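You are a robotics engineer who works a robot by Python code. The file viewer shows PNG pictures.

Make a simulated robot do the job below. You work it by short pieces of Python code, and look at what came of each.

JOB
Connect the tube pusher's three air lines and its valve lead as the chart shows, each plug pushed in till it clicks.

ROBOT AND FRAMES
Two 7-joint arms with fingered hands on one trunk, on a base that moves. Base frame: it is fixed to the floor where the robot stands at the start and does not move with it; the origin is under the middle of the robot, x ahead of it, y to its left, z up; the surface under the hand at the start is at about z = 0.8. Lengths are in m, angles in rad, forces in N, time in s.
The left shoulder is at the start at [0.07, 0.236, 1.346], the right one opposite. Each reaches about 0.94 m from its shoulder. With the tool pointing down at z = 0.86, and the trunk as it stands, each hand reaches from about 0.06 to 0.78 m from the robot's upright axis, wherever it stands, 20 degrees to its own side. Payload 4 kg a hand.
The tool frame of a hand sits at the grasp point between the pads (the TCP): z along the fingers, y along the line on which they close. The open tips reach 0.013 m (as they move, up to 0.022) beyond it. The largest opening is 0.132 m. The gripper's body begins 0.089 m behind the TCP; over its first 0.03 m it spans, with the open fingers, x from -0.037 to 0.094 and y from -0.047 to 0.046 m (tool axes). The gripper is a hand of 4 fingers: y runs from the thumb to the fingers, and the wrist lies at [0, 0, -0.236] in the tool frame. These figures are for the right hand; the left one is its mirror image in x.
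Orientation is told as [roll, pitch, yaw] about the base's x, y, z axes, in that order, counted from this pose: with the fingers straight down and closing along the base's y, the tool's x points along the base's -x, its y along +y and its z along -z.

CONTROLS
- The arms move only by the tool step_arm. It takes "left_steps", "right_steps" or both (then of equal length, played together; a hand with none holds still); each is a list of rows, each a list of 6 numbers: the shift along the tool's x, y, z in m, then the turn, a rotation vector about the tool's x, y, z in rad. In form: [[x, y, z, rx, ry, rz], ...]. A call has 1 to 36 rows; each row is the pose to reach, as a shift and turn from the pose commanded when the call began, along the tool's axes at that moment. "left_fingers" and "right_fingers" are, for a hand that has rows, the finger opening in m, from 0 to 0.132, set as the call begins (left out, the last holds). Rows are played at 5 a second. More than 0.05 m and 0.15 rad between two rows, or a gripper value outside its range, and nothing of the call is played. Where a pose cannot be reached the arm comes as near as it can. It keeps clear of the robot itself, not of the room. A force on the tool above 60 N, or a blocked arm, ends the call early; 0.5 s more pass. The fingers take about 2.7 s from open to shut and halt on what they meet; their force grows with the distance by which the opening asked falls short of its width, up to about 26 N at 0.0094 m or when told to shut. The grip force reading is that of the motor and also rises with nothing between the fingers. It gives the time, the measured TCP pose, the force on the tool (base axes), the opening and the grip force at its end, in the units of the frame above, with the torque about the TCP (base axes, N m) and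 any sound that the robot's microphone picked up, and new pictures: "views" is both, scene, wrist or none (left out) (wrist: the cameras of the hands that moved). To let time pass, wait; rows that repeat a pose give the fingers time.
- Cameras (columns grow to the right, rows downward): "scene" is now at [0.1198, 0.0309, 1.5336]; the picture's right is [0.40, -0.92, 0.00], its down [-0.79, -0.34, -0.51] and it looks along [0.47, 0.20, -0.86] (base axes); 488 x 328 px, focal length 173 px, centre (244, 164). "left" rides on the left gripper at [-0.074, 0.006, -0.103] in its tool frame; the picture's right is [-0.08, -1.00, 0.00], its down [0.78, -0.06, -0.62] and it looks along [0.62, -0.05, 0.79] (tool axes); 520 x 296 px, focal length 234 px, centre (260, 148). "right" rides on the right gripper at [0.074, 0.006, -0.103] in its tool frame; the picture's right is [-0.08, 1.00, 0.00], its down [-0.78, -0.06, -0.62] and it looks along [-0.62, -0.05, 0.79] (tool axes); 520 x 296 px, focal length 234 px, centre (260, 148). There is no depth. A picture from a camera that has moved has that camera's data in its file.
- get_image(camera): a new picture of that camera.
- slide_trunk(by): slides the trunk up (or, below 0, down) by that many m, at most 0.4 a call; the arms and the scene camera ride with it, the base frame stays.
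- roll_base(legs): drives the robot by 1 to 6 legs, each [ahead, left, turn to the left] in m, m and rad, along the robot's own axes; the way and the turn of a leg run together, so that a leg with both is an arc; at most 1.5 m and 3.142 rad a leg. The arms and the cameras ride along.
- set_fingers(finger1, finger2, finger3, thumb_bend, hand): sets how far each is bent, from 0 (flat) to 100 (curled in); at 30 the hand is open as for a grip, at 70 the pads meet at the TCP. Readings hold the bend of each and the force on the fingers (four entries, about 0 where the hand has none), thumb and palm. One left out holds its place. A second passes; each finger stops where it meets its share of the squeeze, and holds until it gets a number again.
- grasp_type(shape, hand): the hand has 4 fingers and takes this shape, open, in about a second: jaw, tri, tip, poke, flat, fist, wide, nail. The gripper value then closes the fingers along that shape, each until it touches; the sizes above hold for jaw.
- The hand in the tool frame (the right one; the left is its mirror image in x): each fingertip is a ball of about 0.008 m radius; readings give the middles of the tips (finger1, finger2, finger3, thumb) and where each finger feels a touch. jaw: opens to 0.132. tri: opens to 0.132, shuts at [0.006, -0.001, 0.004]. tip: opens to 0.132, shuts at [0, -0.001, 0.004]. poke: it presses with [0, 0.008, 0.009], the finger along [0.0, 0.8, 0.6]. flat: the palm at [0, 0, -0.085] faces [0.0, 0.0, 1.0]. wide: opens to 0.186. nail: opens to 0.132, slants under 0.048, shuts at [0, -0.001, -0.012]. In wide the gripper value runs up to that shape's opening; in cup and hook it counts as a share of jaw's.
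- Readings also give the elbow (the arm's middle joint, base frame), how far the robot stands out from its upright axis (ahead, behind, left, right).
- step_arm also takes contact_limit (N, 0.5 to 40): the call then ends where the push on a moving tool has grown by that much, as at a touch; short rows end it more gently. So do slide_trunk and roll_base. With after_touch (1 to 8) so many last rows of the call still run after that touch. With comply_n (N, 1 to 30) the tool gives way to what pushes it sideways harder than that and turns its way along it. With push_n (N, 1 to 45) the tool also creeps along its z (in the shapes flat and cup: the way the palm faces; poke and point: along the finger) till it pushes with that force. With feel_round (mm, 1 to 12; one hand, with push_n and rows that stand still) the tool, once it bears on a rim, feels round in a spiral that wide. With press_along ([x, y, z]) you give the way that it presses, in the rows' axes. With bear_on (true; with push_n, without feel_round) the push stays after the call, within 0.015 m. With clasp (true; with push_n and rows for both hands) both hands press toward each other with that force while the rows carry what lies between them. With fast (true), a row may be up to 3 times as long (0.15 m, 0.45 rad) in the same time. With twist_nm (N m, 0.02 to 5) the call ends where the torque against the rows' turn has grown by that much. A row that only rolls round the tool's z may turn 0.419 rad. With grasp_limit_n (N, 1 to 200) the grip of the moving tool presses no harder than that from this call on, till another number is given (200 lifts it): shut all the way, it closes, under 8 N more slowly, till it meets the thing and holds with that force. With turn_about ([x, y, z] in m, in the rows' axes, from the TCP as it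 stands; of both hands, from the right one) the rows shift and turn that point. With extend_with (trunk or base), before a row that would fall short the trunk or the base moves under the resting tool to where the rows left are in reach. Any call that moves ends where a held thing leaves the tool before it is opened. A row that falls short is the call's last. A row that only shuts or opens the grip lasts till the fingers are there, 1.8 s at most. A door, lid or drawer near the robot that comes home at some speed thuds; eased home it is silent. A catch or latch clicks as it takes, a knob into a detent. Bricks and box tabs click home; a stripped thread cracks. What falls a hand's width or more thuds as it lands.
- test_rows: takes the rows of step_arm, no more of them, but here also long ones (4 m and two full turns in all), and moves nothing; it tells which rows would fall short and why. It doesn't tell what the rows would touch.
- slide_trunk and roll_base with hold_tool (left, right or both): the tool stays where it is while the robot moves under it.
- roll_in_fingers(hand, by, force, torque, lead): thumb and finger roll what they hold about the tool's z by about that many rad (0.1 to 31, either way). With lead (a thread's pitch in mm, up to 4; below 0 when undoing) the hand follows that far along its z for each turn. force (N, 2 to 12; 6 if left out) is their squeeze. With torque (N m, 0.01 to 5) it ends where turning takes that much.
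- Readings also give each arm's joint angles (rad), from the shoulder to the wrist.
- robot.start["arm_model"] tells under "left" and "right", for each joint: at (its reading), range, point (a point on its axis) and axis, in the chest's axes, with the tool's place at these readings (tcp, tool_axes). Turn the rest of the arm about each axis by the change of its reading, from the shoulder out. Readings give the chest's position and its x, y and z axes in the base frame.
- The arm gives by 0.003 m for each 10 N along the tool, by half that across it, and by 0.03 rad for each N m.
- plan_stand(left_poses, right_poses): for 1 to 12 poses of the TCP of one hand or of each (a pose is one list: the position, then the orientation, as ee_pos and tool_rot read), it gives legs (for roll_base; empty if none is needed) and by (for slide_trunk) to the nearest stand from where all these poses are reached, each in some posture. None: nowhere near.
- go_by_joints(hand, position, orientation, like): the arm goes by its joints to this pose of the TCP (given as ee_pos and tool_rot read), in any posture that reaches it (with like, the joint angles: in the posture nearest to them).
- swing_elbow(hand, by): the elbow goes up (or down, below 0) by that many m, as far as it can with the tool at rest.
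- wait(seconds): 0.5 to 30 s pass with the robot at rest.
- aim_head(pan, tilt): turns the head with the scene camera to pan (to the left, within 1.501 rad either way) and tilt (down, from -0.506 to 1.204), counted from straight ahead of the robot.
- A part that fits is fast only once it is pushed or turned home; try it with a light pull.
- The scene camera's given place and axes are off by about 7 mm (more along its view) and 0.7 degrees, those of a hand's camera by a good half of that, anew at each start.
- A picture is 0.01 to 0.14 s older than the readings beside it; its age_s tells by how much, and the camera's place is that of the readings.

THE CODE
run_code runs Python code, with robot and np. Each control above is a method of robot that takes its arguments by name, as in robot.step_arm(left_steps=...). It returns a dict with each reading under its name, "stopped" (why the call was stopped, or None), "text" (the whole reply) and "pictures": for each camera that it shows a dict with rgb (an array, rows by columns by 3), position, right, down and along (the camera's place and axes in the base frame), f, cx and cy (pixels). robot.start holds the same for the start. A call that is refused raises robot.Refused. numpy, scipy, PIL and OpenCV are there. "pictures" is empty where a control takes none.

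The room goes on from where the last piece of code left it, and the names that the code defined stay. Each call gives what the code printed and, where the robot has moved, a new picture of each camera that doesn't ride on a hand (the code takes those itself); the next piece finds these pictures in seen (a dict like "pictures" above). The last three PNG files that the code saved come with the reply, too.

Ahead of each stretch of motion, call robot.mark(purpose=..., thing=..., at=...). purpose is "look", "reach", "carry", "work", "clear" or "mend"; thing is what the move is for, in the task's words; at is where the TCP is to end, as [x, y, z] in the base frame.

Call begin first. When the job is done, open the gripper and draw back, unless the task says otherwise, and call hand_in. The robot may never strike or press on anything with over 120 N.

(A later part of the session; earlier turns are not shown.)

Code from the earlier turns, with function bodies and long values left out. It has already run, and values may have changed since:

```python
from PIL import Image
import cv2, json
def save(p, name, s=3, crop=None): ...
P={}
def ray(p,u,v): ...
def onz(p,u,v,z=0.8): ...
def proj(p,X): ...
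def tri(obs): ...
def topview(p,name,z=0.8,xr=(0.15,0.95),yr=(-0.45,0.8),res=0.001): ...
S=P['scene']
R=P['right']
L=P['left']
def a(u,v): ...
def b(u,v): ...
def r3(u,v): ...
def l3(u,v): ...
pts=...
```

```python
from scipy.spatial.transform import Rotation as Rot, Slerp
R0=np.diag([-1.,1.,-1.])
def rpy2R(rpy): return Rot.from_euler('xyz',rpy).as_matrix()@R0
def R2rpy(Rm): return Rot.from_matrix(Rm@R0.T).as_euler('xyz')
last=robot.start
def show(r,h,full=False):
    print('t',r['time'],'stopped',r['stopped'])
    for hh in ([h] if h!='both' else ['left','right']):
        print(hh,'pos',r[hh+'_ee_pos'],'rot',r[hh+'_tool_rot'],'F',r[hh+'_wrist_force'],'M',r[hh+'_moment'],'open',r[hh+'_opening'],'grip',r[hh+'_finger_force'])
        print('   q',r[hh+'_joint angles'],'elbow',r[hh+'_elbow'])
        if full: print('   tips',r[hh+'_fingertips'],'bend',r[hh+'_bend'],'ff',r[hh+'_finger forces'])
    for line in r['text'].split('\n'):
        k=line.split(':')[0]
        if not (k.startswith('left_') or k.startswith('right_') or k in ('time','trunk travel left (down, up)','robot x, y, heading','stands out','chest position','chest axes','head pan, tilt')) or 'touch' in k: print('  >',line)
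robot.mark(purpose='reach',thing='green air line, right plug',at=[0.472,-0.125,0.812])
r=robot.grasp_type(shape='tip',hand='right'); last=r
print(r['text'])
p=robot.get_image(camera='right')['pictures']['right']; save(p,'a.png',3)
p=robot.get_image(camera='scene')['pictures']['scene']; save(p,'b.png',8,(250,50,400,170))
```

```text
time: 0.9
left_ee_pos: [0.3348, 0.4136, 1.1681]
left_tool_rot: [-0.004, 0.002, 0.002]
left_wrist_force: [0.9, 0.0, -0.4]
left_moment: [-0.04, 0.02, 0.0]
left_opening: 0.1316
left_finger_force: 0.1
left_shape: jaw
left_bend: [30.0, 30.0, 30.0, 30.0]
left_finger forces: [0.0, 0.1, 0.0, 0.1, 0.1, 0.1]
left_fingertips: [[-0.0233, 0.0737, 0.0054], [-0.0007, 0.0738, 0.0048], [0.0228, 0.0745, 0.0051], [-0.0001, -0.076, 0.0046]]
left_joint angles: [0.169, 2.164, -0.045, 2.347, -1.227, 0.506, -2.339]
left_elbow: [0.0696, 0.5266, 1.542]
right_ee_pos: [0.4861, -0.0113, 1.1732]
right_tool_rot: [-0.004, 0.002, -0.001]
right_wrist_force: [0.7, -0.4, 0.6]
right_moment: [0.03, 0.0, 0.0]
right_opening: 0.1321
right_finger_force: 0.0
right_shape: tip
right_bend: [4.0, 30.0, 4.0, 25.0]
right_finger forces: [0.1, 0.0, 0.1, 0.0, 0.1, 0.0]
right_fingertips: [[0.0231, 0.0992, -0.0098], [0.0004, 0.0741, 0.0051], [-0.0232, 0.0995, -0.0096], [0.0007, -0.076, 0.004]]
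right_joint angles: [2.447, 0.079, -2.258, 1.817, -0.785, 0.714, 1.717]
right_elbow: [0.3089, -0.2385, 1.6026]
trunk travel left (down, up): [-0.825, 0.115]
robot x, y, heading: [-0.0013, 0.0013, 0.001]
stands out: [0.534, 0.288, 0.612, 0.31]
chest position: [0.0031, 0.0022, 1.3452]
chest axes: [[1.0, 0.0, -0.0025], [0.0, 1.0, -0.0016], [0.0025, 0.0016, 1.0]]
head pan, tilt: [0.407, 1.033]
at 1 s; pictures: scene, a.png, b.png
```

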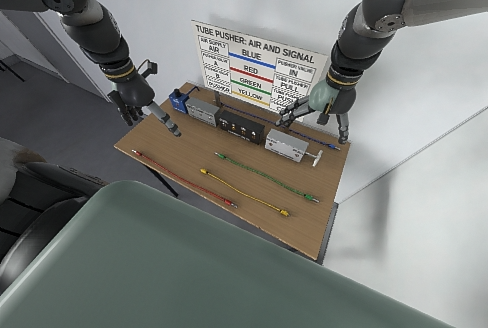

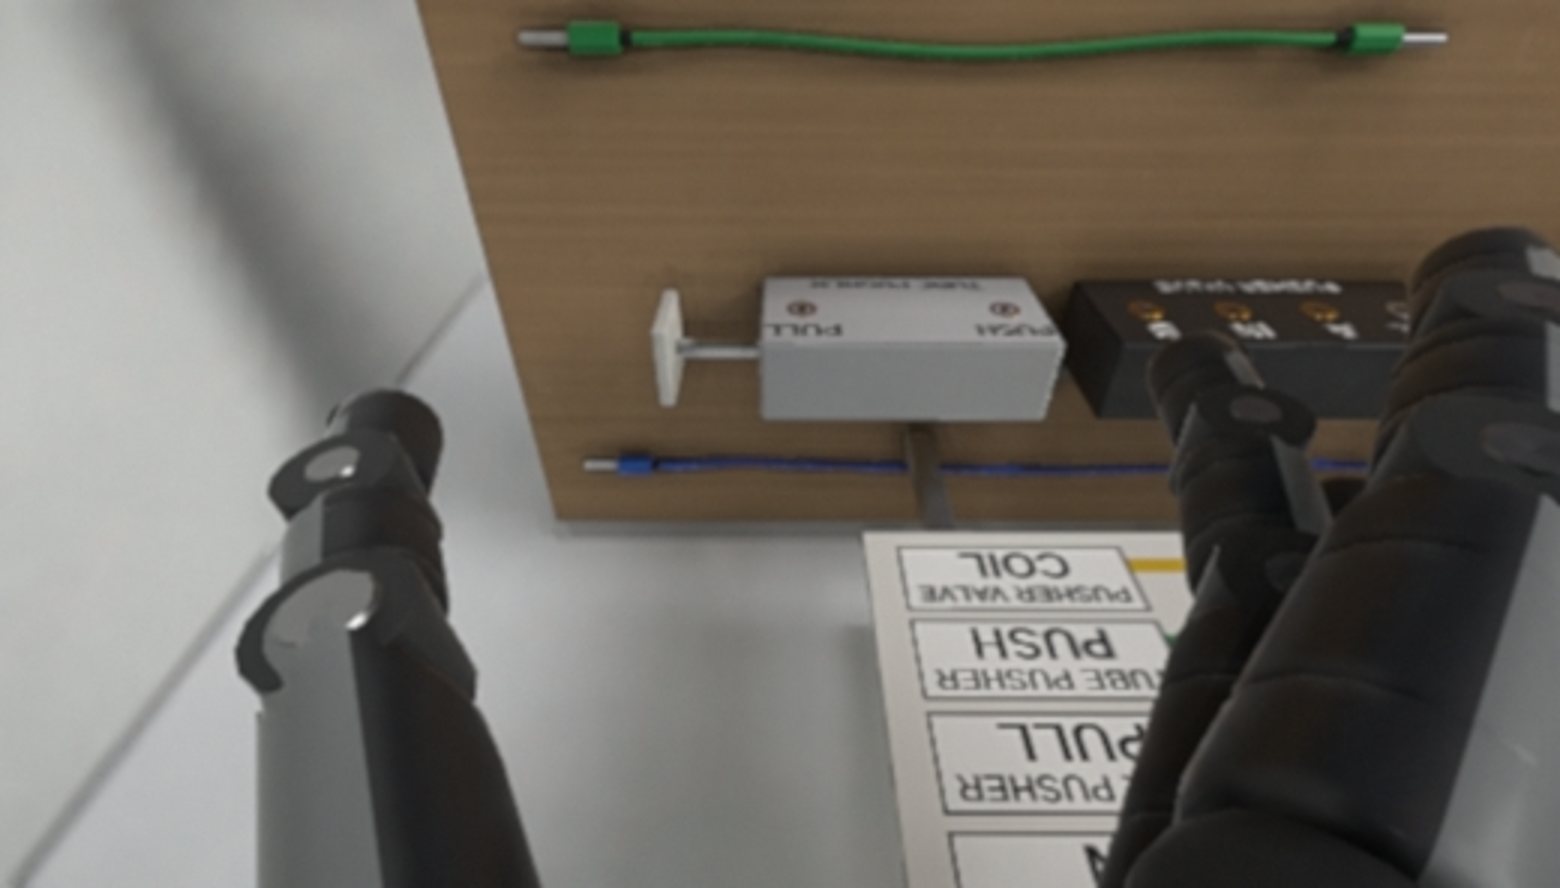

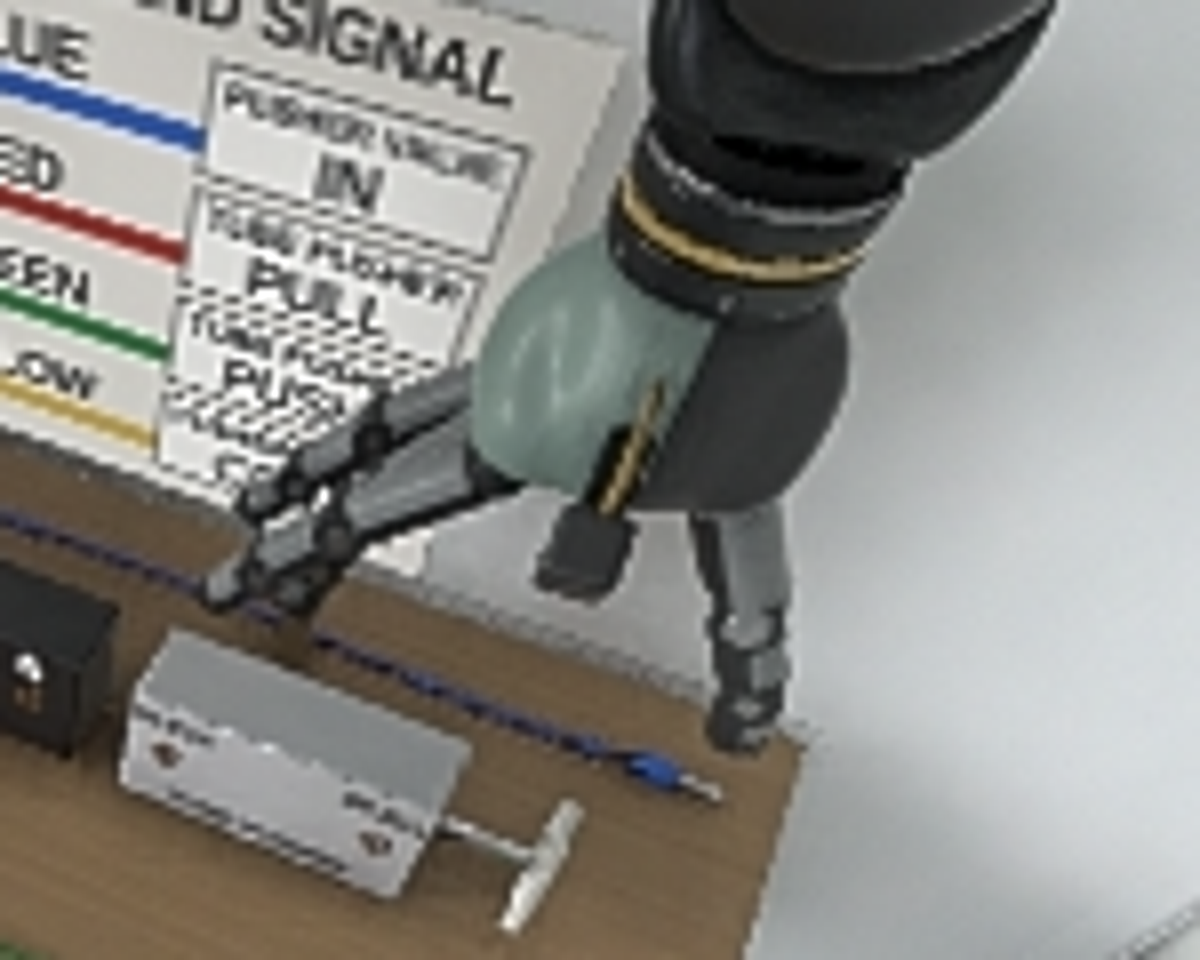

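```python
ez=np.array([0,0,1.])
TILT=np.radians(30)
def graspR(h,ang,t=TILT):
    d=np.array([np.cos(ang),np.sin(ang),0])
    z=d*np.sin(t)-ez*np.cos(t); x=d*np.cos(t)+ez*np.sin(t)
    if h=='right': x=-x
    return np.stack([x,np.cross(z,x),z],1)
def pose(h,r=None):
    r=r or last
    return np.array(r[h+'_ee_pos'],float), rpy2R(r[h+'_tool_rot'])
def torows(h,poses,base=None):
    p0,Rr=base or pose(h)
    return [list(map(float,np.r_[Rr.T@(p-p0),Rot.from_matrix(Rr.T@Rm).as_rotvec()])) for p,Rm in poses]
from scipy.interpolate import CubicSpline, PchipInterpolator
def path(h,way,vmax=0.035,wmax=0.12,n=None,ease=True,base=None):
    """smooth path through way points (p,R) from the present pose"""
    W=[base or pose(h)]+list(way)
    seg=[max(np.linalg.norm(W[i+1][0]-W[i][0])/vmax,np.linalg.norm(Rot.from_matrix(W[i][1].T@W[i+1][1]).as_rotvec())/wmax,1e-3) for i in range(len(W)-1)]
    s=np.r_[0,np.cumsum(seg)]
    pi=PchipInterpolator(s,np.array([w[0] for w in W])) 
    sl=Slerp(s,Rot.from_matrix(np.array([w[1] for w in W])))
    if n is None: n=int(np.ceil(s[-1]))+(2 if ease else 0)
    if ease and n>=4:
        w=np.ones(n); w[0]=0.45; w[-1]=0.35; w[-2]=0.8; w[1]=min(w[1],0.9)
    else: w=np.ones(n)
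    ss=np.clip(np.cumsum(w)/w.sum()*s[-1],0,s[-1])
    return [(pi(x),sl(x).as_matrix()) for x in ss]
V=[]  # views
def go(h,way,fingers=None,views='wrist',vmax=0.035,wmax=0.12,n=None,ease=True,hold=0,full=False,**kw):
    global last
    rows=torows(h,path(h,way,vmax,wmax,n,ease))
    rows+= [rows[-1]]*hold
    args={h+'_steps':rows,'views':views,**kw}
    if fingers is not None: args[h+'_fingers']=fingers
    r=robot.step_arm(**args); last=r
    show(r,h,full); print('   rows',len(rows),'miss',np.array(r[h+'_ee_pos'])-way[-1][0])
    if h in r['pictures']:
        p=r['pictures'][h]; p['tcp']=pose(h); p['h']=h; V.append(p); print('   view',len(V)-1)
    return r
def snap(h):
    global last
    r=robot.get_image(camera=h); p=r['pictures'][h]
    if h!='scene':
        p['tcp']=pose(h,r) if h+'_ee_pos' in r else pose(h)
    p['h']=h; V.append(p); print('   view',len(V)-1); return p
def test(h,way,n=30):
    rows=torows(h,path(h,way,n=n,ease=False))
    t=robot.test_rows(**{h+'_steps':rows}); print(t['text'][:900]); return t
for k in ['right','left']:
    P[k]['tcp']=pose(k,robot.start); P[k]['h']=k; V.append(P[k])
p=snap('right')
gR=onz(p,594/3,38/3,0.81); gRt=onz(p,519/3,38/3,0.808); gL=onz(p,1377/3,37/3,0.81); print(gR,gRt,gL)
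c0=onz(p,765/3,278/3); c1=onz(p,1025/3,278/3); c2=onz(p,1400/3,281/3); print('face',c0,c1,c2, np.degrees(np.arctan2(*(c2-c0)[:2])))
NANG=-np.arctan2(*(c2-c0)[:2]); nrm=np.array([np.cos(NANG),np.sin(NANG),0]); lat=np.cross(ez,nrm)
def onplane(p,u,v,X0,n):
    o,d=ray(p,u,v); return o+d*((X0-o)@n)/(d@n)
for k,(u,v) in dict(PULL=(801,308),PUSH=(1004,308),B=(1145,310),IN=(1233,311),A=(1321,311),top=(900,342)).items(): print(k,onplane(p,u/3,v/3,c0,nrm))
Rg=graspR('right',np.radians(-95)); Ri=graspR('right',NANG)
test('right',[(gR+[0,0.03,0.12],Rg),(gR,Rg),(gR+[0,0,0.07],Rg),(np.array([0.55,0.11,0.87]),Ri),(np.array([0.61,0.11,0.85]),Ri),(np.array([0.5,0.25,0.9]),graspR('right',np.radians(85))),(np.array([0.5,0.3,0.81]),graspR('right',np.radians(85))),(np.array([0.55,0.2,0.87]),Ri),(np.array([0.62,0.2,0.85]),Ri)],n=36)
```

```text
view 2
[ 0.4669 -0.1196  0.81  ] [ 0.4638 -0.1638  0.808 ] [0.502  0.3341 0.81  ]
face [ 0.6282 -0.0346  0.8   ] [0.6428 0.1541 0.8   ] [0.6664 0.4268 0.8   ] 4.733491849483449
PULL [ 0.6303 -0.0095  0.8471]
PUSH [0.6416 0.1276 0.8457]
B [0.6494 0.222  0.8476]
IN [0.6543 0.2808 0.8485]
A [0.6592 0.3404 0.8479]
top [0.6353 0.0512 0.8924]
right hand would fall short: row 7, 8, 9, 10, 11, 12, 36 (row 7: joint 5, 7 at its end (1 is at the shoulder); short by 0.007 m and 0.035 rad; no clear posture reaches the last pose from here; it does with the base 0.071 m ahead and 0.071 to the left; it does with the tool turned by [0.227, -0.017, 0.14] rad about the base axes; with extend_with the robot looks for a place from which the rows are in reach)
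right fingertips at the last pose, as now bent (base frame): [[0.602, 0.302, 0.85], [0.627, 0.274, 0.849], [0.641, 0.299, 0.873], [0.614, 0.125, 0.849]]
at 1 s; pictures: scene
```

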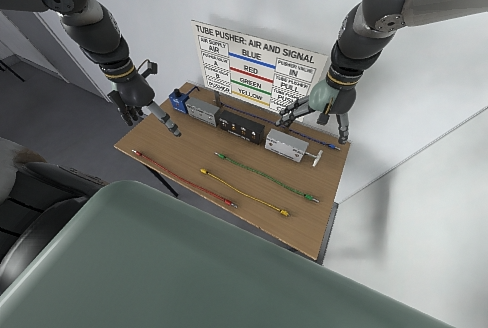

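```python
from scipy.optimize import least_squares
AM=robot.start['arm_model']
def fk(h,q,chest=None,all=False):
    m=AM[h]; Rm=np.eye(3); t=np.zeros(3); pts=[]
    for i in range(7):
        a=np.array(m['axis'][i]); a/=np.linalg.norm(a); c=np.array(m['point'][i])
        pts.append(Rm@c+t)
        Ri=Rot.from_rotvec(a*(q[i]-m['at'][i])).as_matrix()
        t=Rm@(c-Ri@c)+t; Rm=Rm@Ri
    p=Rm@np.array(m['tcp'])+t; Ro=Rm@np.array(m['tool_axes']).T
    cp,cR=chest if chest is not None else (np.array(last['chest position']),np.array(last['chest axes']).T)
    if all: return cp+cR@p,cR@Ro,[cp+cR@x for x in pts]
    return cp+cR@p,cR@Ro
print(fk('right',last['right_joint angles']),pose('right'))
def chestat(x,y,th=0,dz=0): return (np.array([x+0.004,y+0.001,1.345+dz]),Rot.from_euler('z',th).as_matrix())
def ik(h,p,Rt,chest=None,q0=None,tries=6):
    lo,hi=np.array(AM[h]['range']).T; mid=(lo+hi)/2; half=(hi-lo)/2
    def f(q):
        pp,Rr=fk(h,q,chest)
        return np.r_[(pp-p)*100,Rot.from_matrix(Rr.T@Rt).as_rotvec()*30,0.3*((q-mid)/half)**3]
    out=[]; rng=np.random.default_rng(0)
    starts=[np.array(q0)] if q0 is not None else [np.array([1.0,0.8,-0.9,1.2,0,0,x]) for x in (-2,0,2)]+[mid+half*rng.uniform(-.6,.6,7) for _ in range(tries-3)]
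    for s in starts:
        o=least_squares(f,np.clip(s,lo+1e-3,hi-1e-3),bounds=(lo,hi),max_nfev=60)
        pp,Rr,pts=fk(h,o.x,chest,True)
        out.append((o.cost,o.x,np.linalg.norm(pp-p),np.min(np.r_[o.x-lo,hi-o.x]),pts[3]))
    out.sort(key=lambda x:x[0]); return out[0]
D=np.radians
jobs=[('right','gR',[0.467,-0.12,0.81],-95),('right','PUSH',[0.62,0.128,0.847],-5),('right','gL',[0.5,0.33,0.81],85),('right','B',[0.63,0.222,0.847],-5),
('right','IN',[0.635,0.28,0.847],-5),('right','yR',[0.366,-0.05,0.81],-95),('right','COIL',[0.645,0.40,0.847],-5),('right','rR',[0.31,0.19,0.81],-95),('right','PULL',[0.61,-0.01,0.847],-5),('right','bR',[0.80,-0.17,0.81],-95),
('left','gL',[0.5,0.33,0.81],85),('left','B',[0.63,0.222,0.847],-5),('left','yR',[0.366,-0.05,0.81],-95),('left','yL',[0.405,0.365,0.81],85),('left','rL',[0.36,0.72,0.81],85),('left','A',[0.64,0.34,0.847],-5),('left','CTRL',[0.66,0.55,0.847],-5),('left','AIR',[0.68,0.71,0.847],-5)]
import time; t0=time.time()
for st in [(0,0,0,0),(0,0.2,0,-0.08)]:
    print(st)
    for h,nm,pp,ang in jobs:
        c,q,e,mg,el=ik(h,np.array(pp),graspR(h,D(ang)),chestat(*st),tries=3)
        print(f'{h:5s} {nm:5s} err {e:.3f} margin {mg:.2f}',np.round(q,2),np.round(el,2))
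print(time.time()-t0)
```

```text
(array([ 0.4818, -0.0131,  1.1753]), array([[-1.    , -0.0008,  0.0007],
       [-0.0008,  1.    , -0.0008],
       [-0.0007, -0.0008, -1.    ]])) (array([ 0.4861, -0.0113,  1.1732]), array([[-1.   ,  0.001, -0.002],
       [ 0.001,  1.   , -0.004],
       [ 0.002, -0.004, -1.   ]]))
(0, 0, 0, 0)
right gR    err 0.000 margin 0.00 [ 0.39  0.13 -0.89  1.43  0.1  -2.01  0.74] [ 0.22 -0.26  1.03]
right PUSH  err 0.000 margin 0.25 [ 0.8  -0.15 -1.14  0.99 -0.55 -1.24  0.16] [ 0.32 -0.16  1.12]
right gL    err 0.016 margin 0.00 [ 0.89 -0.4  -1.31  0.56 -0.78 -0.34 -0.97] [ 0.32 -0.07  1.16]
right B     err 0.015 margin 0.00 [ 0.83 -0.4  -1.15  0.65 -0.25 -1.14 -0.09] [ 0.31 -0.07  1.15]
right IN    err 0.049 margin 0.00 [ 0.83 -0.4  -1.2   0.7  -0.27 -1.09 -0.03] [ 0.31 -0.07  1.15]
right yR    err 0.025 margin 0.00 [ 0.25  0.09 -1.01  1.55  0.   -2.01  1.02] [ 0.17 -0.24  1.01]
right COIL  err 0.125 margin 0.00 [ 0.83 -0.4  -1.29  0.77 -0.27 -0.98  0.08] [ 0.3  -0.07  1.15]
right rR    err 0.032 margin 0.00 [ 0.34 -0.4  -1.27  1.08  0.19 -2.    1.13] [ 0.18 -0.07  1.06]
right PULL  err 0.000 margin 0.60 [ 0.64  0.2  -0.97  1.41 -0.71 -1.29  0.16] [ 0.29 -0.28  1.08]
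right bR    err 0.079 margin 0.14 [ 1.06 -0.16 -0.62  0.18 -0.   -1.25  0.49] [ 0.38 -0.16  1.2 ]
left  gL    err 0.000 margin 0.23 [ 0.22  0.45 -0.55  1.61  0.05 -1.78  0.32] [0.17 0.37 1.04]
left  B     err 0.000 margin 0.67 [ 0.78  0.75 -1.14  1.57 -0.8  -0.74  0.19] [0.27 0.45 1.16]
left  yR    err 0.000 margin 0.60 [ 0.83  0.51 -1.52  1.78 -0.86 -0.37 -0.74] [0.31 0.38 1.13]
left  yL    err 0.000 margin 0.23 [-0.07  0.59 -0.45  1.89  0.08 -1.77  0.34] [0.08 0.42 1.05]
left  rL    err 0.000 margin 0.64 [ 0.32  1.37 -0.95  1.38 -0.82 -0.59  1.36] [0.12 0.57 1.26]
left  A     err 0.000 margin 0.73 [ 0.76  0.92 -1.09  1.48 -0.73 -0.52  0.03] [0.24 0.49 1.19]
left  CTRL  err 0.000 margin 0.75 [ 0.87  0.98 -1.13  0.93 -0.72 -0.04 -0.32] [0.25 0.51 1.22]
left  AIR   err 0.032 margin 0.14 [ 1.1   0.76 -2.3   0.18 -0.    0.72  0.42] [0.3  0.46 1.21]
(0, 0.2, 0, -0.08)
right gR    err 0.000 margin 0.04 [ 1.67  0.4  -2.36  1.71 -1.33 -0.11  2.96] [ 0.4  -0.15  1.27]
right PUSH  err 0.000 margin 0.47 [ 0.38  0.14 -0.58  1.7  -0.14 -1.53 -0.76] [ 0.22 -0.07  0.95]
right gL    err 0.000 margin 0.57 [ 1.18  0.23 -1.6   1.47 -0.89 -0.18 -0.41] [ 0.39 -0.09  1.13]
right B     err 0.000 margin 0.43 [ 0.57  0.03 -0.74  1.47 -0.5  -1.52 -0.27] [ 0.28 -0.02  0.99]
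right IN    err 0.000 margin 0.33 [ 0.7  -0.07 -0.84  1.28 -0.63 -1.47 -0.03] [0.31 0.01 1.02]
right yR    err 0.032 margin 0.00 [-0.05  0.52 -0.58  2.12  0.   -2.01  0.68] [ 0.08 -0.19  0.95]
right COIL  err 0.000 margin 0.01 [ 0.91 -0.39 -0.99  0.76 -0.41 -1.31 -0.07] [0.33 0.12 1.09]
right rR    err 0.073 margin 0.00 [ 0.17  0.15 -1.09  1.81  0.   -2.01  1.11] [ 0.15 -0.06  0.93]
right PULL  err 0.000 margin 0.42 [ 1.32  0.75 -1.67  1.78 -1.04 -0.69  0.96] [ 0.34 -0.25  1.19]
right bR    err 0.047 margin 0.14 [ 1.15  0.07 -0.53  0.18 -0.   -1.29  0.22] [ 0.4  -0.05  1.15]
left  gL    err 0.025 margin 0.00 [ 0.43  0.18 -0.81  1.59  0.   -2.01  0.58] [0.23 0.48 0.96]
left  B     err 0.000 margin 0.47 [ 0.46  0.07 -0.53  1.58 -0.67 -1.45 -0.45] [0.25 0.44 0.97]
left  yR    err 0.000 margin 0.36 [ 1.1  -0.04 -1.63  1.5  -0.94 -0.34 -0.34] [0.38 0.39 1.11]
left  yL    err 0.035 margin 0.00 [ 0.18  0.4  -0.82  1.97 -0.   -2.01  0.66] [0.15 0.55 0.95]
left  rL    err 0.000 margin 0.29 [-0.35  0.45  0.27  2.08 -0.07 -1.72 -0.11] [-0.01  0.59  0.96]
left  A     err 0.000 margin 0.47 [ 1.28  0.61 -1.61  1.64 -1.   -0.64  0.75] [0.36 0.61 1.18]
left  CTRL  err 0.000 margin 0.60 [ 1.09  0.99 -1.33  1.55 -0.87 -0.42  0.23] [0.26 0.71 1.17]
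left  AIR   err 0.000 margin 0.64 [ 1.09  1.06 -1.28  1.15 -0.83 -0.11 -0.12] [0.25 0.72 1.18]
17.30947256088257
at 1 s; pictures: none, as the robot has not moved
```

```python
def graspR(h,ang,t=None,roll=0):
    t=TILT if t is None else t
    d=np.array([np.cos(ang),np.sin(ang),0])
    z=d*np.sin(t)-ez*np.cos(t); x=d*np.cos(t)+ez*np.sin(t)
    if h=='right': x=-x
    return Rot.from_rotvec(d*roll).as_matrix()@np.stack([x,np.cross(z,x),z],1)
for t in (20,23):
    TILT=D(t)
    Rg=graspR('right',D(-94)); Ri=graspR('right',NANG)
    test('right',[(gR+[0,0.03,0.12],Rg),(gR,Rg),(gR+[0,0,0.07],Rg),(np.array([0.55,0.13,0.87]),Ri),(np.array([0.62,0.128,0.85]),Ri),(np.array([0.55,0.1,0.95]),Ri)],n=36)
    for q0 in (last['right_joint angles'],[0.39,0.13,-0.89,1.43,0.1,-1.9,0.74]):
        c,q,e,mg,el=ik('right',gR,Rg,q0=q0); print(e,mg,q,el)
```

```text
right hand would fall short: row 12, 13, 14, 15, 18 (row 12: joint 5, 7 at its end (1 is at the shoulder); short by 0.004 m and 0.017 rad; another posture of the arm reaches the last pose; with extend_with the robot looks for a place from which the rows are in reach)
right fingertips at the last pose, as now bent (base frame): [[0.531, 0.202, 0.954], [0.556, 0.174, 0.948], [0.574, 0.198, 0.97], [0.543, 0.024, 0.948]]
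4.0965092619231815e-05 0.0071279103811101585 [ 1.3756  0.0795 -2.1141  1.3652 -1.3339 -0.1414  2.9948] [ 0.4083 -0.2363  1.262 ]
3.03015398530352e-05 0.08066055933466476 [ 0.2984  0.1468 -0.7475  1.5539  0.1484 -1.9265  0.5925] [ 0.1937 -0.2652  1.0209]
right hand would fall short: row 12, 13, 14, 15, 18, 19 (row 12: joint 5, 7 at its end (1 is at the shoulder); short by 0.006 m and 0.035 rad; another posture of the arm reaches the last pose; with extend_with the robot looks for a place from which the rows are in reach)
right fingertips at the last pose, as now bent (base frame): [[0.531, 0.202, 0.953], [0.556, 0.174, 0.948], [0.573, 0.198, 0.971], [0.544, 0.024, 0.948]]
4.8625769482806645e-05 5.857536677922326e-13 [ 1.3686  0.0263 -2.1354  1.3106 -1.3702 -0.1218  3.002 ] [ 0.4071 -0.2181  1.2592]
3.23027351602634e-05 0.05780963259524752 [ 0.3289  0.1459 -0.7919  1.5212  0.1282 -1.9493  0.6397] [ 0.2026 -0.2639  1.0244]
at 1 s; pictures: scene
```

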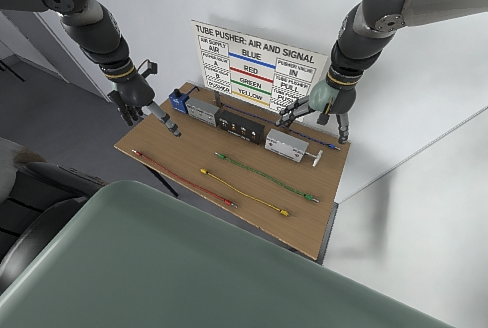

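```python
print('wall floor line',onz(L,1235/3,215/3,0),onz(L,1000/3,560/3,0),onz(L,835/3,850/3,0),'top of skirting',onz(L,1275/3,228/3,0.08),onz(L,880/3,860/3,0.08))
print('corner',onz(S,1015/3,608/3,0.08),onz(S,1000/3,612/3,0.0),onz(S,968/3,795/3,0.08))
print('base corners',[onz(L,u/3,v/3,0.25) for u,v in [(865,148),(850,285),(925,375),(1200,210),(1160,320)]])
TILT=D(20)
Rg=graspR('left',D(-94)); Ri=graspR('left',NANG)
test('right',[(np.array([0.56,-0.18,1.28]),pose('right')[1])],n=8)
test('left',[(np.array([0.44,0.12,1.0]),Rg),(gR+[0,0.03,0.07],Rg),(gR,Rg),(gR+[0,0,0.05],Rg),(np.array([0.55,0.13,0.86]),Ri),(np.array([0.62,0.128,0.85]),Ri)],n=36)
```

```text
wall floor line [ 0.0118 -0.4506  0.    ] [-0.9308 -0.2728  0.    ] [-2.7465 -0.0656  0.    ] top of skirting [ 0.0202 -0.4762  0.08  ] [-2.6277 -0.2287  0.08  ]
corner [ 0.8779 -0.5297  0.08  ] [ 0.8889 -0.5207  0.    ] [ 0.355  -0.4906  0.08  ]
base corners [array([0.1405, 0.2789, 0.25  ]), array([-0.0651,  0.2708,  0.25  ]), array([-0.2207,  0.1187,  0.25  ]), array([ 0.0932, -0.2246,  0.25  ]), array([-0.0864, -0.2405,  0.25  ])]
every row is in reach
right fingertips at the last pose, as now bent (base frame): [[0.535, -0.081, 1.291], [0.558, -0.107, 1.276], [0.581, -0.081, 1.291], [0.558, -0.257, 1.277]]
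left hand would fall short: row 14, 15, 16, 17, 18, 19, 20, 21, 22, 23, 24, 25, 26, 27, 28, 29, 30, 31, 32, 33, 34, 35, 36 (row 14: joint 1, 2 at its end (1 is at the shoulder); short by 0.039 m and 0.0 rad; another posture of the arm reaches the last pose; with extend_with the robot looks for a place from which the rows are in reach)
left fingertips at the last pose, as now bent (base frame): [[0.594, 0.056, 0.838], [0.615, 0.054, 0.846], [0.637, 0.052, 0.853], [0.627, 0.204, 0.847]]
at 1 s; pictures: scene
```

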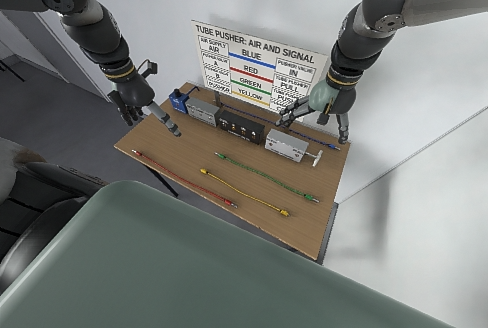

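```python
pre=gR+np.array([0.004,0.06,0.15])
c,qg,e,mg,el=ik('left',gR,Rg,q0=[0.83,0.51,-1.52,1.78,-0.86,-0.37,-0.74]); print(qg,e,mg,el)
c,qp,e,mg,el=ik('left',pre,Rg,q0=qg); print(qp,e,mg,el)
q0=np.array(last['left_joint angles'])
for s in np.linspace(0,1,9):
    pp,Rr,pts=fk('left',q0+(qp-q0)*s,all=True); print(np.round(s,2),'tcp',pp,'z',Rr[:,2],'elbow',pts[3],'wrist',pts[5])
```

```text
[ 1.1027  0.1051 -1.6712  1.2838 -0.9733 -0.2201 -0.5935] 7.273997904023135e-06 0.4927877184108367 [0.3795 0.2409 1.1853]
[ 1.5464  0.3068 -1.8281  1.7308 -0.9727  0.0144 -0.2307] 1.7070973576115082e-06 0.4933603625186549 [0.4098 0.3115 1.3292]
0.0 tcp [0.3324 0.4117 1.1694] z [ 0.0022 -0.0014 -1.    ] elbow [0.0681 0.5243 1.541 ] wrist [0.3319 0.4121 1.4057]
0.12 tcp [0.3589 0.3959 1.1307] z [ 0.0851 -0.2234 -0.971 ] elbow [0.0597 0.5634 1.4639] wrist [0.3388 0.4487 1.3601]
0.25 tcp [0.3916 0.3545 1.0901] z [ 0.1295 -0.4122 -0.9018] elbow [0.0791 0.5819 1.3852] wrist [0.3609 0.4519 1.3032]
0.38 tcp [0.4254 0.2878 1.0556] z [ 0.1229 -0.5561 -0.822 ] elbow [0.1237 0.5789 1.3169] wrist [0.3963 0.4192 1.2498]
0.5 tcp [0.4521 0.2027 1.031 ] z [ 0.0693 -0.6446 -0.7614] elbow [0.1864 0.5552 1.2691] wrist [0.4357 0.355  1.2109]
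0.62 tcp [0.4653 0.1117 1.0145] z [-0.0104 -0.6685 -0.7437] elbow [0.2571 0.513  1.2475] wrist [0.4677 0.2697 1.1902]
0.75 tcp [0.4654 0.0299 0.9996] z [-0.0803 -0.6222 -0.7787] elbow [0.3243 0.4555 1.2534] wrist [0.4843 0.177  1.1836]
0.88 tcp [ 0.4619 -0.0295  0.9808] z [-0.0973 -0.5082 -0.8557] elbow [0.3777 0.3869 1.283 ] wrist [0.4848 0.0906 1.183 ]
1.0 tcp [ 0.4709 -0.0596  0.96  ] z [-0.0239 -0.3412 -0.9397] elbow [0.4098 0.3115 1.3292] wrist [0.4765 0.0211 1.182 ]
at 1 s; pictures: none, as the robot has not moved
```

```python
robot.mark(purpose='clear',thing='right hand, out of the way of the green air line',at=[0.57,-0.2,1.27])
r=go('right',[(np.array([0.57,-0.2,1.27]),pose('right')[1])])
save(V[-1],'a.png',3)
```

```text
t 3.8 stopped None
right pos [0.5703, -0.2005, 1.2703] rot [-0.004, 0.002, -0.001] F [-0.3, 0.0, 0.5] M [0.0, 0.0, 0.01] open 0.132 grip 0.1
   q [2.484, 0.346, -2.381, 1.518, -1.232, 0.857, 0.963] elbow [0.2909, -0.3343, 1.5963]
  > right joints allow a turn about the tool's z of: [2.094, -4.014]
   rows 9 miss [ 0.0003 -0.0005  0.0003]
   view 3
at 4 s; pictures: scene, a.png
```

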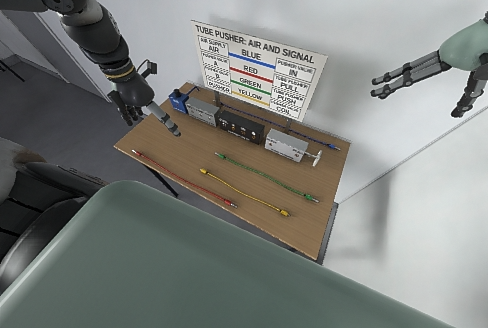

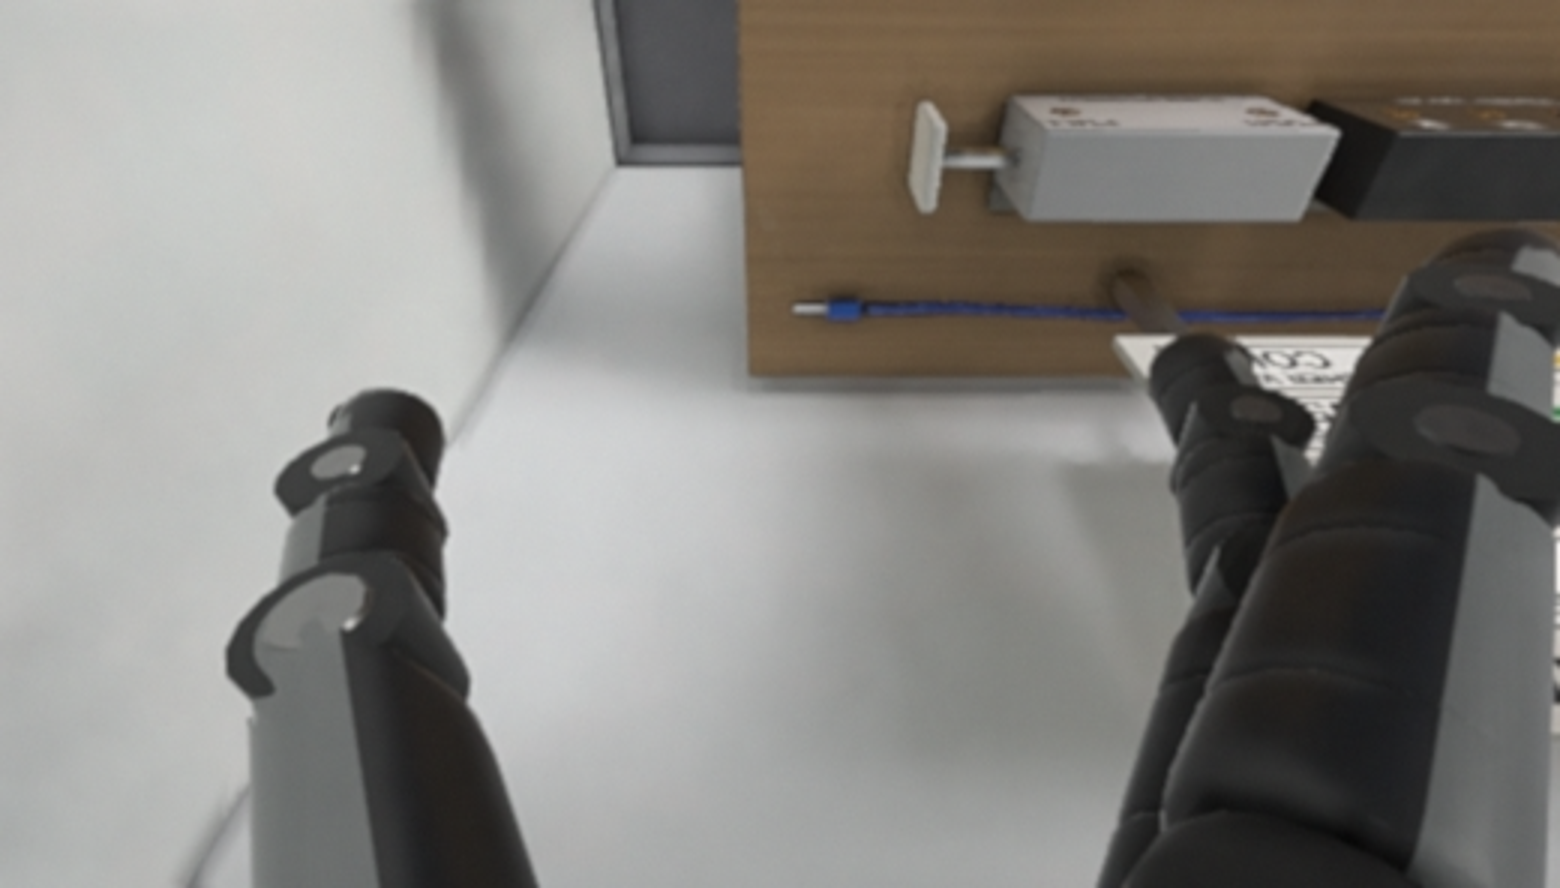

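```python
def o(i,u,v,s=3): return (V[i],u/s,v/s)
pts={'pusher FBR':[o(2,765,278),o(3,1011,96)],'pusher FBL':[o(2,1026,278),o(3,1266,97)],'pusher BTR':[o(2,761,418),o(3,1028,220)],'pusher BTL':[o(2,1045,418),o(3,1299,220)],
'PULL':[o(2,801,308),o(3,1066,111)],'PUSH':[o(2,1004,309),o(3,1262,112)],'blue tip':[o(2,584,465),o(3,793,309)],'blue body':[o(2,634,465),o(3,845,310)],'table corner':[o(2,554,520),o(3,749,376)],'chart corner':[o(2,863,531),o(3,1114,337)],'post':[o(2,919,430),o(3,1125,280)]}
for k,ob in pts.items(): print(k,*tri(ob))
print('wall', onz(*o(3,617,166),0.08),onz(*o(3,740,166),0.08), onz(*o(3,630,145),0.0),onz(*o(3,740,145),0.0))
robot.mark(purpose='reach',thing='green air line, right plug',at=[0.467,-0.112,0.813])
r=robot.grasp_type(shape='tip',hand='left'); last=r
r=robot.go_by_joints(hand='left',position=list(map(float,pre)),orientation=list(map(float,R2rpy(Rg))),like=list(map(float,qp))); last=r; show(r,'left',True)
p=snap('left'); save(p,'a.png',3)
```

```text
pusher FBR [ 0.6255 -0.0347  0.8042] [array([-0.2, -0.3]), array([0.2, 0.3])]
pusher FBL [0.6402 0.1529 0.8048] [array([-0.1, -0.2]), array([0.1, 0.2])]
pusher BTR [ 0.6832 -0.0403  0.8977] [array([0.1, 0.1]), array([-0.1, -0.1])]
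pusher BTL [0.7004 0.1495 0.8927] [array([-0.3, -0.4]), array([0.3, 0.3])]
PULL [ 0.6268 -0.0097  0.8528] [array([-0.2, -0.3]), array([0.1, 0.3])]
PUSH [0.6382 0.1251 0.8519] [array([-0.3, -0.4]), array([0.3, 0.4])]
blue tip [ 0.7849 -0.2071  0.8078] [array([-0.2, -0.3]), array([0.2, 0.2])]
blue body [ 0.7862 -0.162   0.8118] [array([0.1, 0.1]), array([-0.1, -0.1])]
table corner [ 0.855  -0.2545  0.8012] [array([0., 0.]), array([-0., -0.])]
chart corner [0.7632 0.0238 0.9278] [array([-0.2, -0.2]), array([0.2, 0.2])]
post [0.785  0.0862 0.7909] [array([0.5, 0.6]), array([-0.5, -0.6])]
wall [ 0.8503 -0.5184  0.08  ] [ 0.8671 -0.2994  0.08  ] [ 0.8367 -0.5059  0.    ] [ 0.8524 -0.3016  0.    ]
Traceback (most recent call last):
  File "code11", line 9, in <module>
    r=robot.go_by_joints(hand='left',position=list(map(float,pre)),orientation=list(map(float,R2rpy(Rg))),like=list(map(float,qp))); last=r; show(r,'left',True)
Refused: it found no way there; nothing moved
at 5 s; pictures: scene
```

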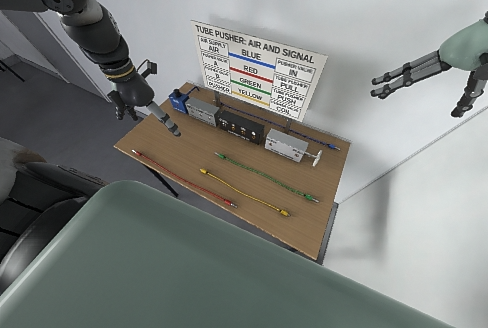

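```python
print(R2rpy(Rg),pre)
q0=np.array(last['left_joint angles'])
off=pose('left')[0]-fk('left',q0)[0]; print(off)
def jpath(q0,q1,n): 
    return [fk('left',q0+(q1-q0)*s) for s in np.linspace(0,1,n+1)[1:]]
t=robot.test_rows(left_steps=torows('left',jpath(q0,qp,24))); print(t['text'][:700])
test('left',[(pre,Rg)],n=24)
test('left',[(np.array([0.45,0.42,1.0]),graspR('left',D(-140))),(pre,Rg)],n=24)
test('left',[(np.array([0.42,0.5,0.93]),graspR('left',D(-100))),(pre,Rg)],n=24)
```

```text
[-0.      0.3491  1.501 ] [ 0.4709 -0.0596  0.96  ]
[ 0.0027  0.0022 -0.0023]
every row is in reach
left fingertips at the last pose, as now bent (base frame): [[0.373, -0.029, 0.962], [0.397, -0.057, 0.956], [0.369, -0.072, 0.978], [0.546, -0.067, 0.958]]
left hand would fall short: row 17, 18, 19, 20, 21, 22, 23, 24 (row 17: joint 1, 2 at its end (1 is at the shoulder); short by 0.009 m and 0.017 rad; another posture of the arm reaches the last pose; with extend_with the robot looks for a place from which the rows are in reach)
left fingertips at the last pose, as now bent (base frame): [[0.372, -0.028, 0.961], [0.396, -0.057, 0.955], [0.369, -0.071, 0.977], [0.546, -0.066, 0.957]]
left hand would fall short: row 20, 21, 22, 23, 24 (row 20: joint 1, 2 at its end (1 is at the shoulder); short by 0.008 m and 0.017 rad; another posture of the arm reaches the last pose; with extend_with the robot looks for a place from which the rows are in reach)
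left fingertips at the last pose, as now bent (base frame): [[0.372, -0.028, 0.961], [0.396, -0.057, 0.955], [0.369, -0.071, 0.977], [0.546, -0.066, 0.957]]
left hand would fall short: row 21, 22, 23, 24 (row 21: joint 1, 2 at its end (1 is at the shoulder); short by 0.005 m and 0.0 rad; another posture of the arm reaches the last pose; with extend_with the robot looks for a place from which the rows are in reach)
left fingertips at the last pose, as now bent (base frame): [[0.372, -0.028, 0.961], [0.396, -0.057, 0.955], [0.369, -0.071, 0.977], [0.546, -0.066, 0.957]]
at 5 s; pictures: scene
```

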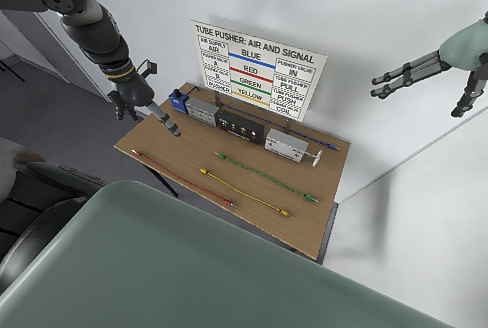

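```python
jp=[(p+off,Rm) for p,Rm in jpath(q0,qp,20)]; jp[-1]=(pre,Rg)
rest=path('left',[(gR,Rg),(gR+[0,0,0.05],Rg),(np.array([0.55,0.13,0.86]),Ri),(np.array([0.62,0.128,0.85]),Ri)],n=16,ease=False,base=(pre,Rg))
t=robot.test_rows(left_steps=torows('left',jp+rest)); print(t['text'][:700]); print([k for k in t.keys()])
rows=np.array(torows('left',jp)); print(np.linalg.norm(np.diff(rows[:,:3],axis=0),axis=1).max(),np.linalg.norm(np.diff(rows[:,3:],axis=0),axis=1).max())
```

```text
every row is in reach
left fingertips at the last pose, as now bent (base frame): [[0.586, 0.03, 0.852], [0.615, 0.054, 0.846], [0.629, 0.026, 0.867], [0.627, 0.203, 0.848]]
['stopped', 'text', 'every row is in reach', 'left fingertips at the last pose, as now bent (base frame)', 'pictures']
0.03787650124876915 0.17281542740563255
at 5 s; pictures: scene
```

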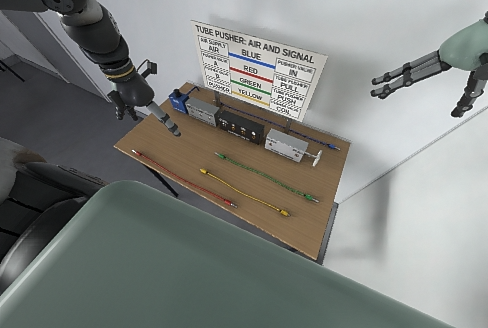

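```python
jp=[(p+off*(1-i/19),Rm) for i,(p,Rm) in enumerate(jpath(q0,qp,20))]; jp[-1]=(pre,Rg)
r=go('left',jp,fingers=0.05,vmax=0.04,wmax=0.125,full=True)
save(V[-1],'a.png',3)
```

```text
t 10.0 stopped None
left pos [0.4705, -0.061, 0.959] rot [-0.002, 0.344, 1.5] F [-0.3, -0.3, 0.7] M [0.01, 0.04, -0.03] open 0.0494 grip 0.1
   q [1.302, 0.325, -1.499, 1.702, -1.251, -0.155, -0.34] elbow [0.3985, 0.3122, 1.2605]
   tips [[-0.0227, 0.1015, -0.0108], [-0.0008, 0.0324, 0.0054], [0.0228, 0.1006, -0.0111], [-0.0001, -0.0352, 0.0028]] bend [2.0, 55.0, 2.0, 55.0] ff [0.1, 0.0, 0.0, 0.0, 0.1, 0.1]
  > left joints allow a turn about the tool's z of: [3.142, -3.316]
   rows 21 miss [-0.0004 -0.0014 -0.001 ]
   view 4
at 10 s; pictures: scene, a.png
```

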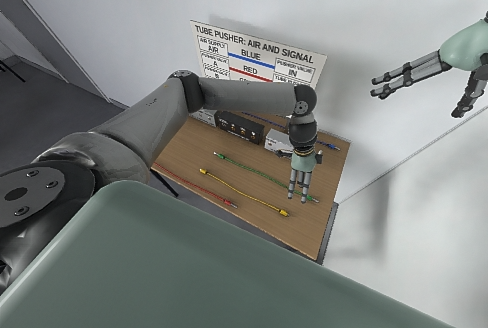

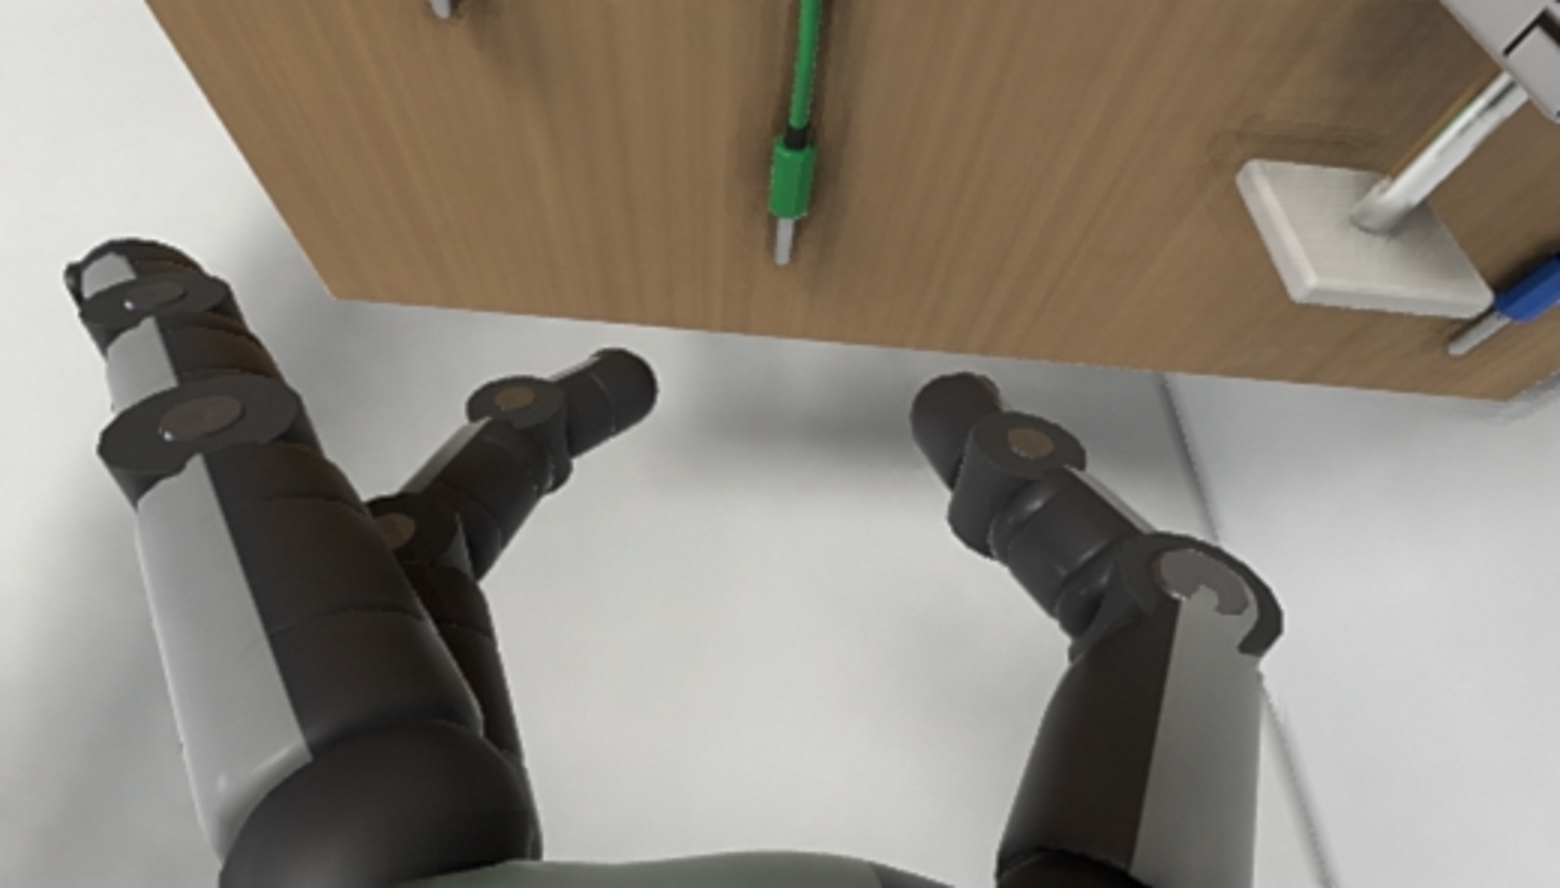

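```python
save(V[4],'b.png',12,(235,25,295,100))
t4=onz(*o(4,782,261),0.809); b4=onz(*o(4,798,130),0.809); print(t4,b4,np.degrees(np.arctan2(*(t4-b4)[1::-1])),np.linalg.norm(t4-b4))
print(tri([o(4,782,260),o(2,520,38)]), tri([o(4,1453,350),o(2,584,465),o(3,793,309)]))
d=(t4-b4)/np.linalg.norm(t4-b4); ang=np.arctan2(d[1],d[0])
Rg=graspR('left',ang)
g=t4-d*0.053
r=go('left',[(g+[0,0,0.04]-d*0.012,Rg)],fingers=0.04,vmax=0.03,full=True)
save(V[-1],'a.png',3)
```

```text
[ 0.4684 -0.1649  0.809 ] [ 0.4736 -0.1043  0.809 ] -94.9252064052405 0.06076421860022578
(array([ 0.4661, -0.1636,  0.8088]), [array([-1.8, -0.6]), array([0.1, 1.6])]) (array([ 0.7815, -0.2067,  0.8127]), [array([ 1.1, -0.6]), array([-0.7, -0.1]), array([ 0.3, -0.1])])
t 11.7 stopped None
left pos [0.4723, -0.0995, 0.8491] rot [0.002, 0.35, 1.483] F [-0.6, 0.4, 0.3] M [0.04, 0.0, -0.01] open 0.0401 grip 0.0
   q [1.152, 0.185, -1.616, 1.415, -1.058, -0.216, -0.557] elbow [0.386, 0.2708, 1.2062]
   tips [[-0.0225, 0.0976, -0.0077], [0.0009, 0.0276, 0.0047], [0.0231, 0.0976, -0.0079], [0.0, -0.029, 0.0034]] bend [5.0, 58.0, 5.0, 58.0] ff [0.0, 0.0, 0.0, 0.1, 0.0, 0.0]
  > left joints allow a turn about the tool's z of: [2.967, -3.84]
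   rows 6 miss [-0.0017  0.0006  0.0001]
   view 5
at 12 s; pictures: scene, b.png, a.png
```

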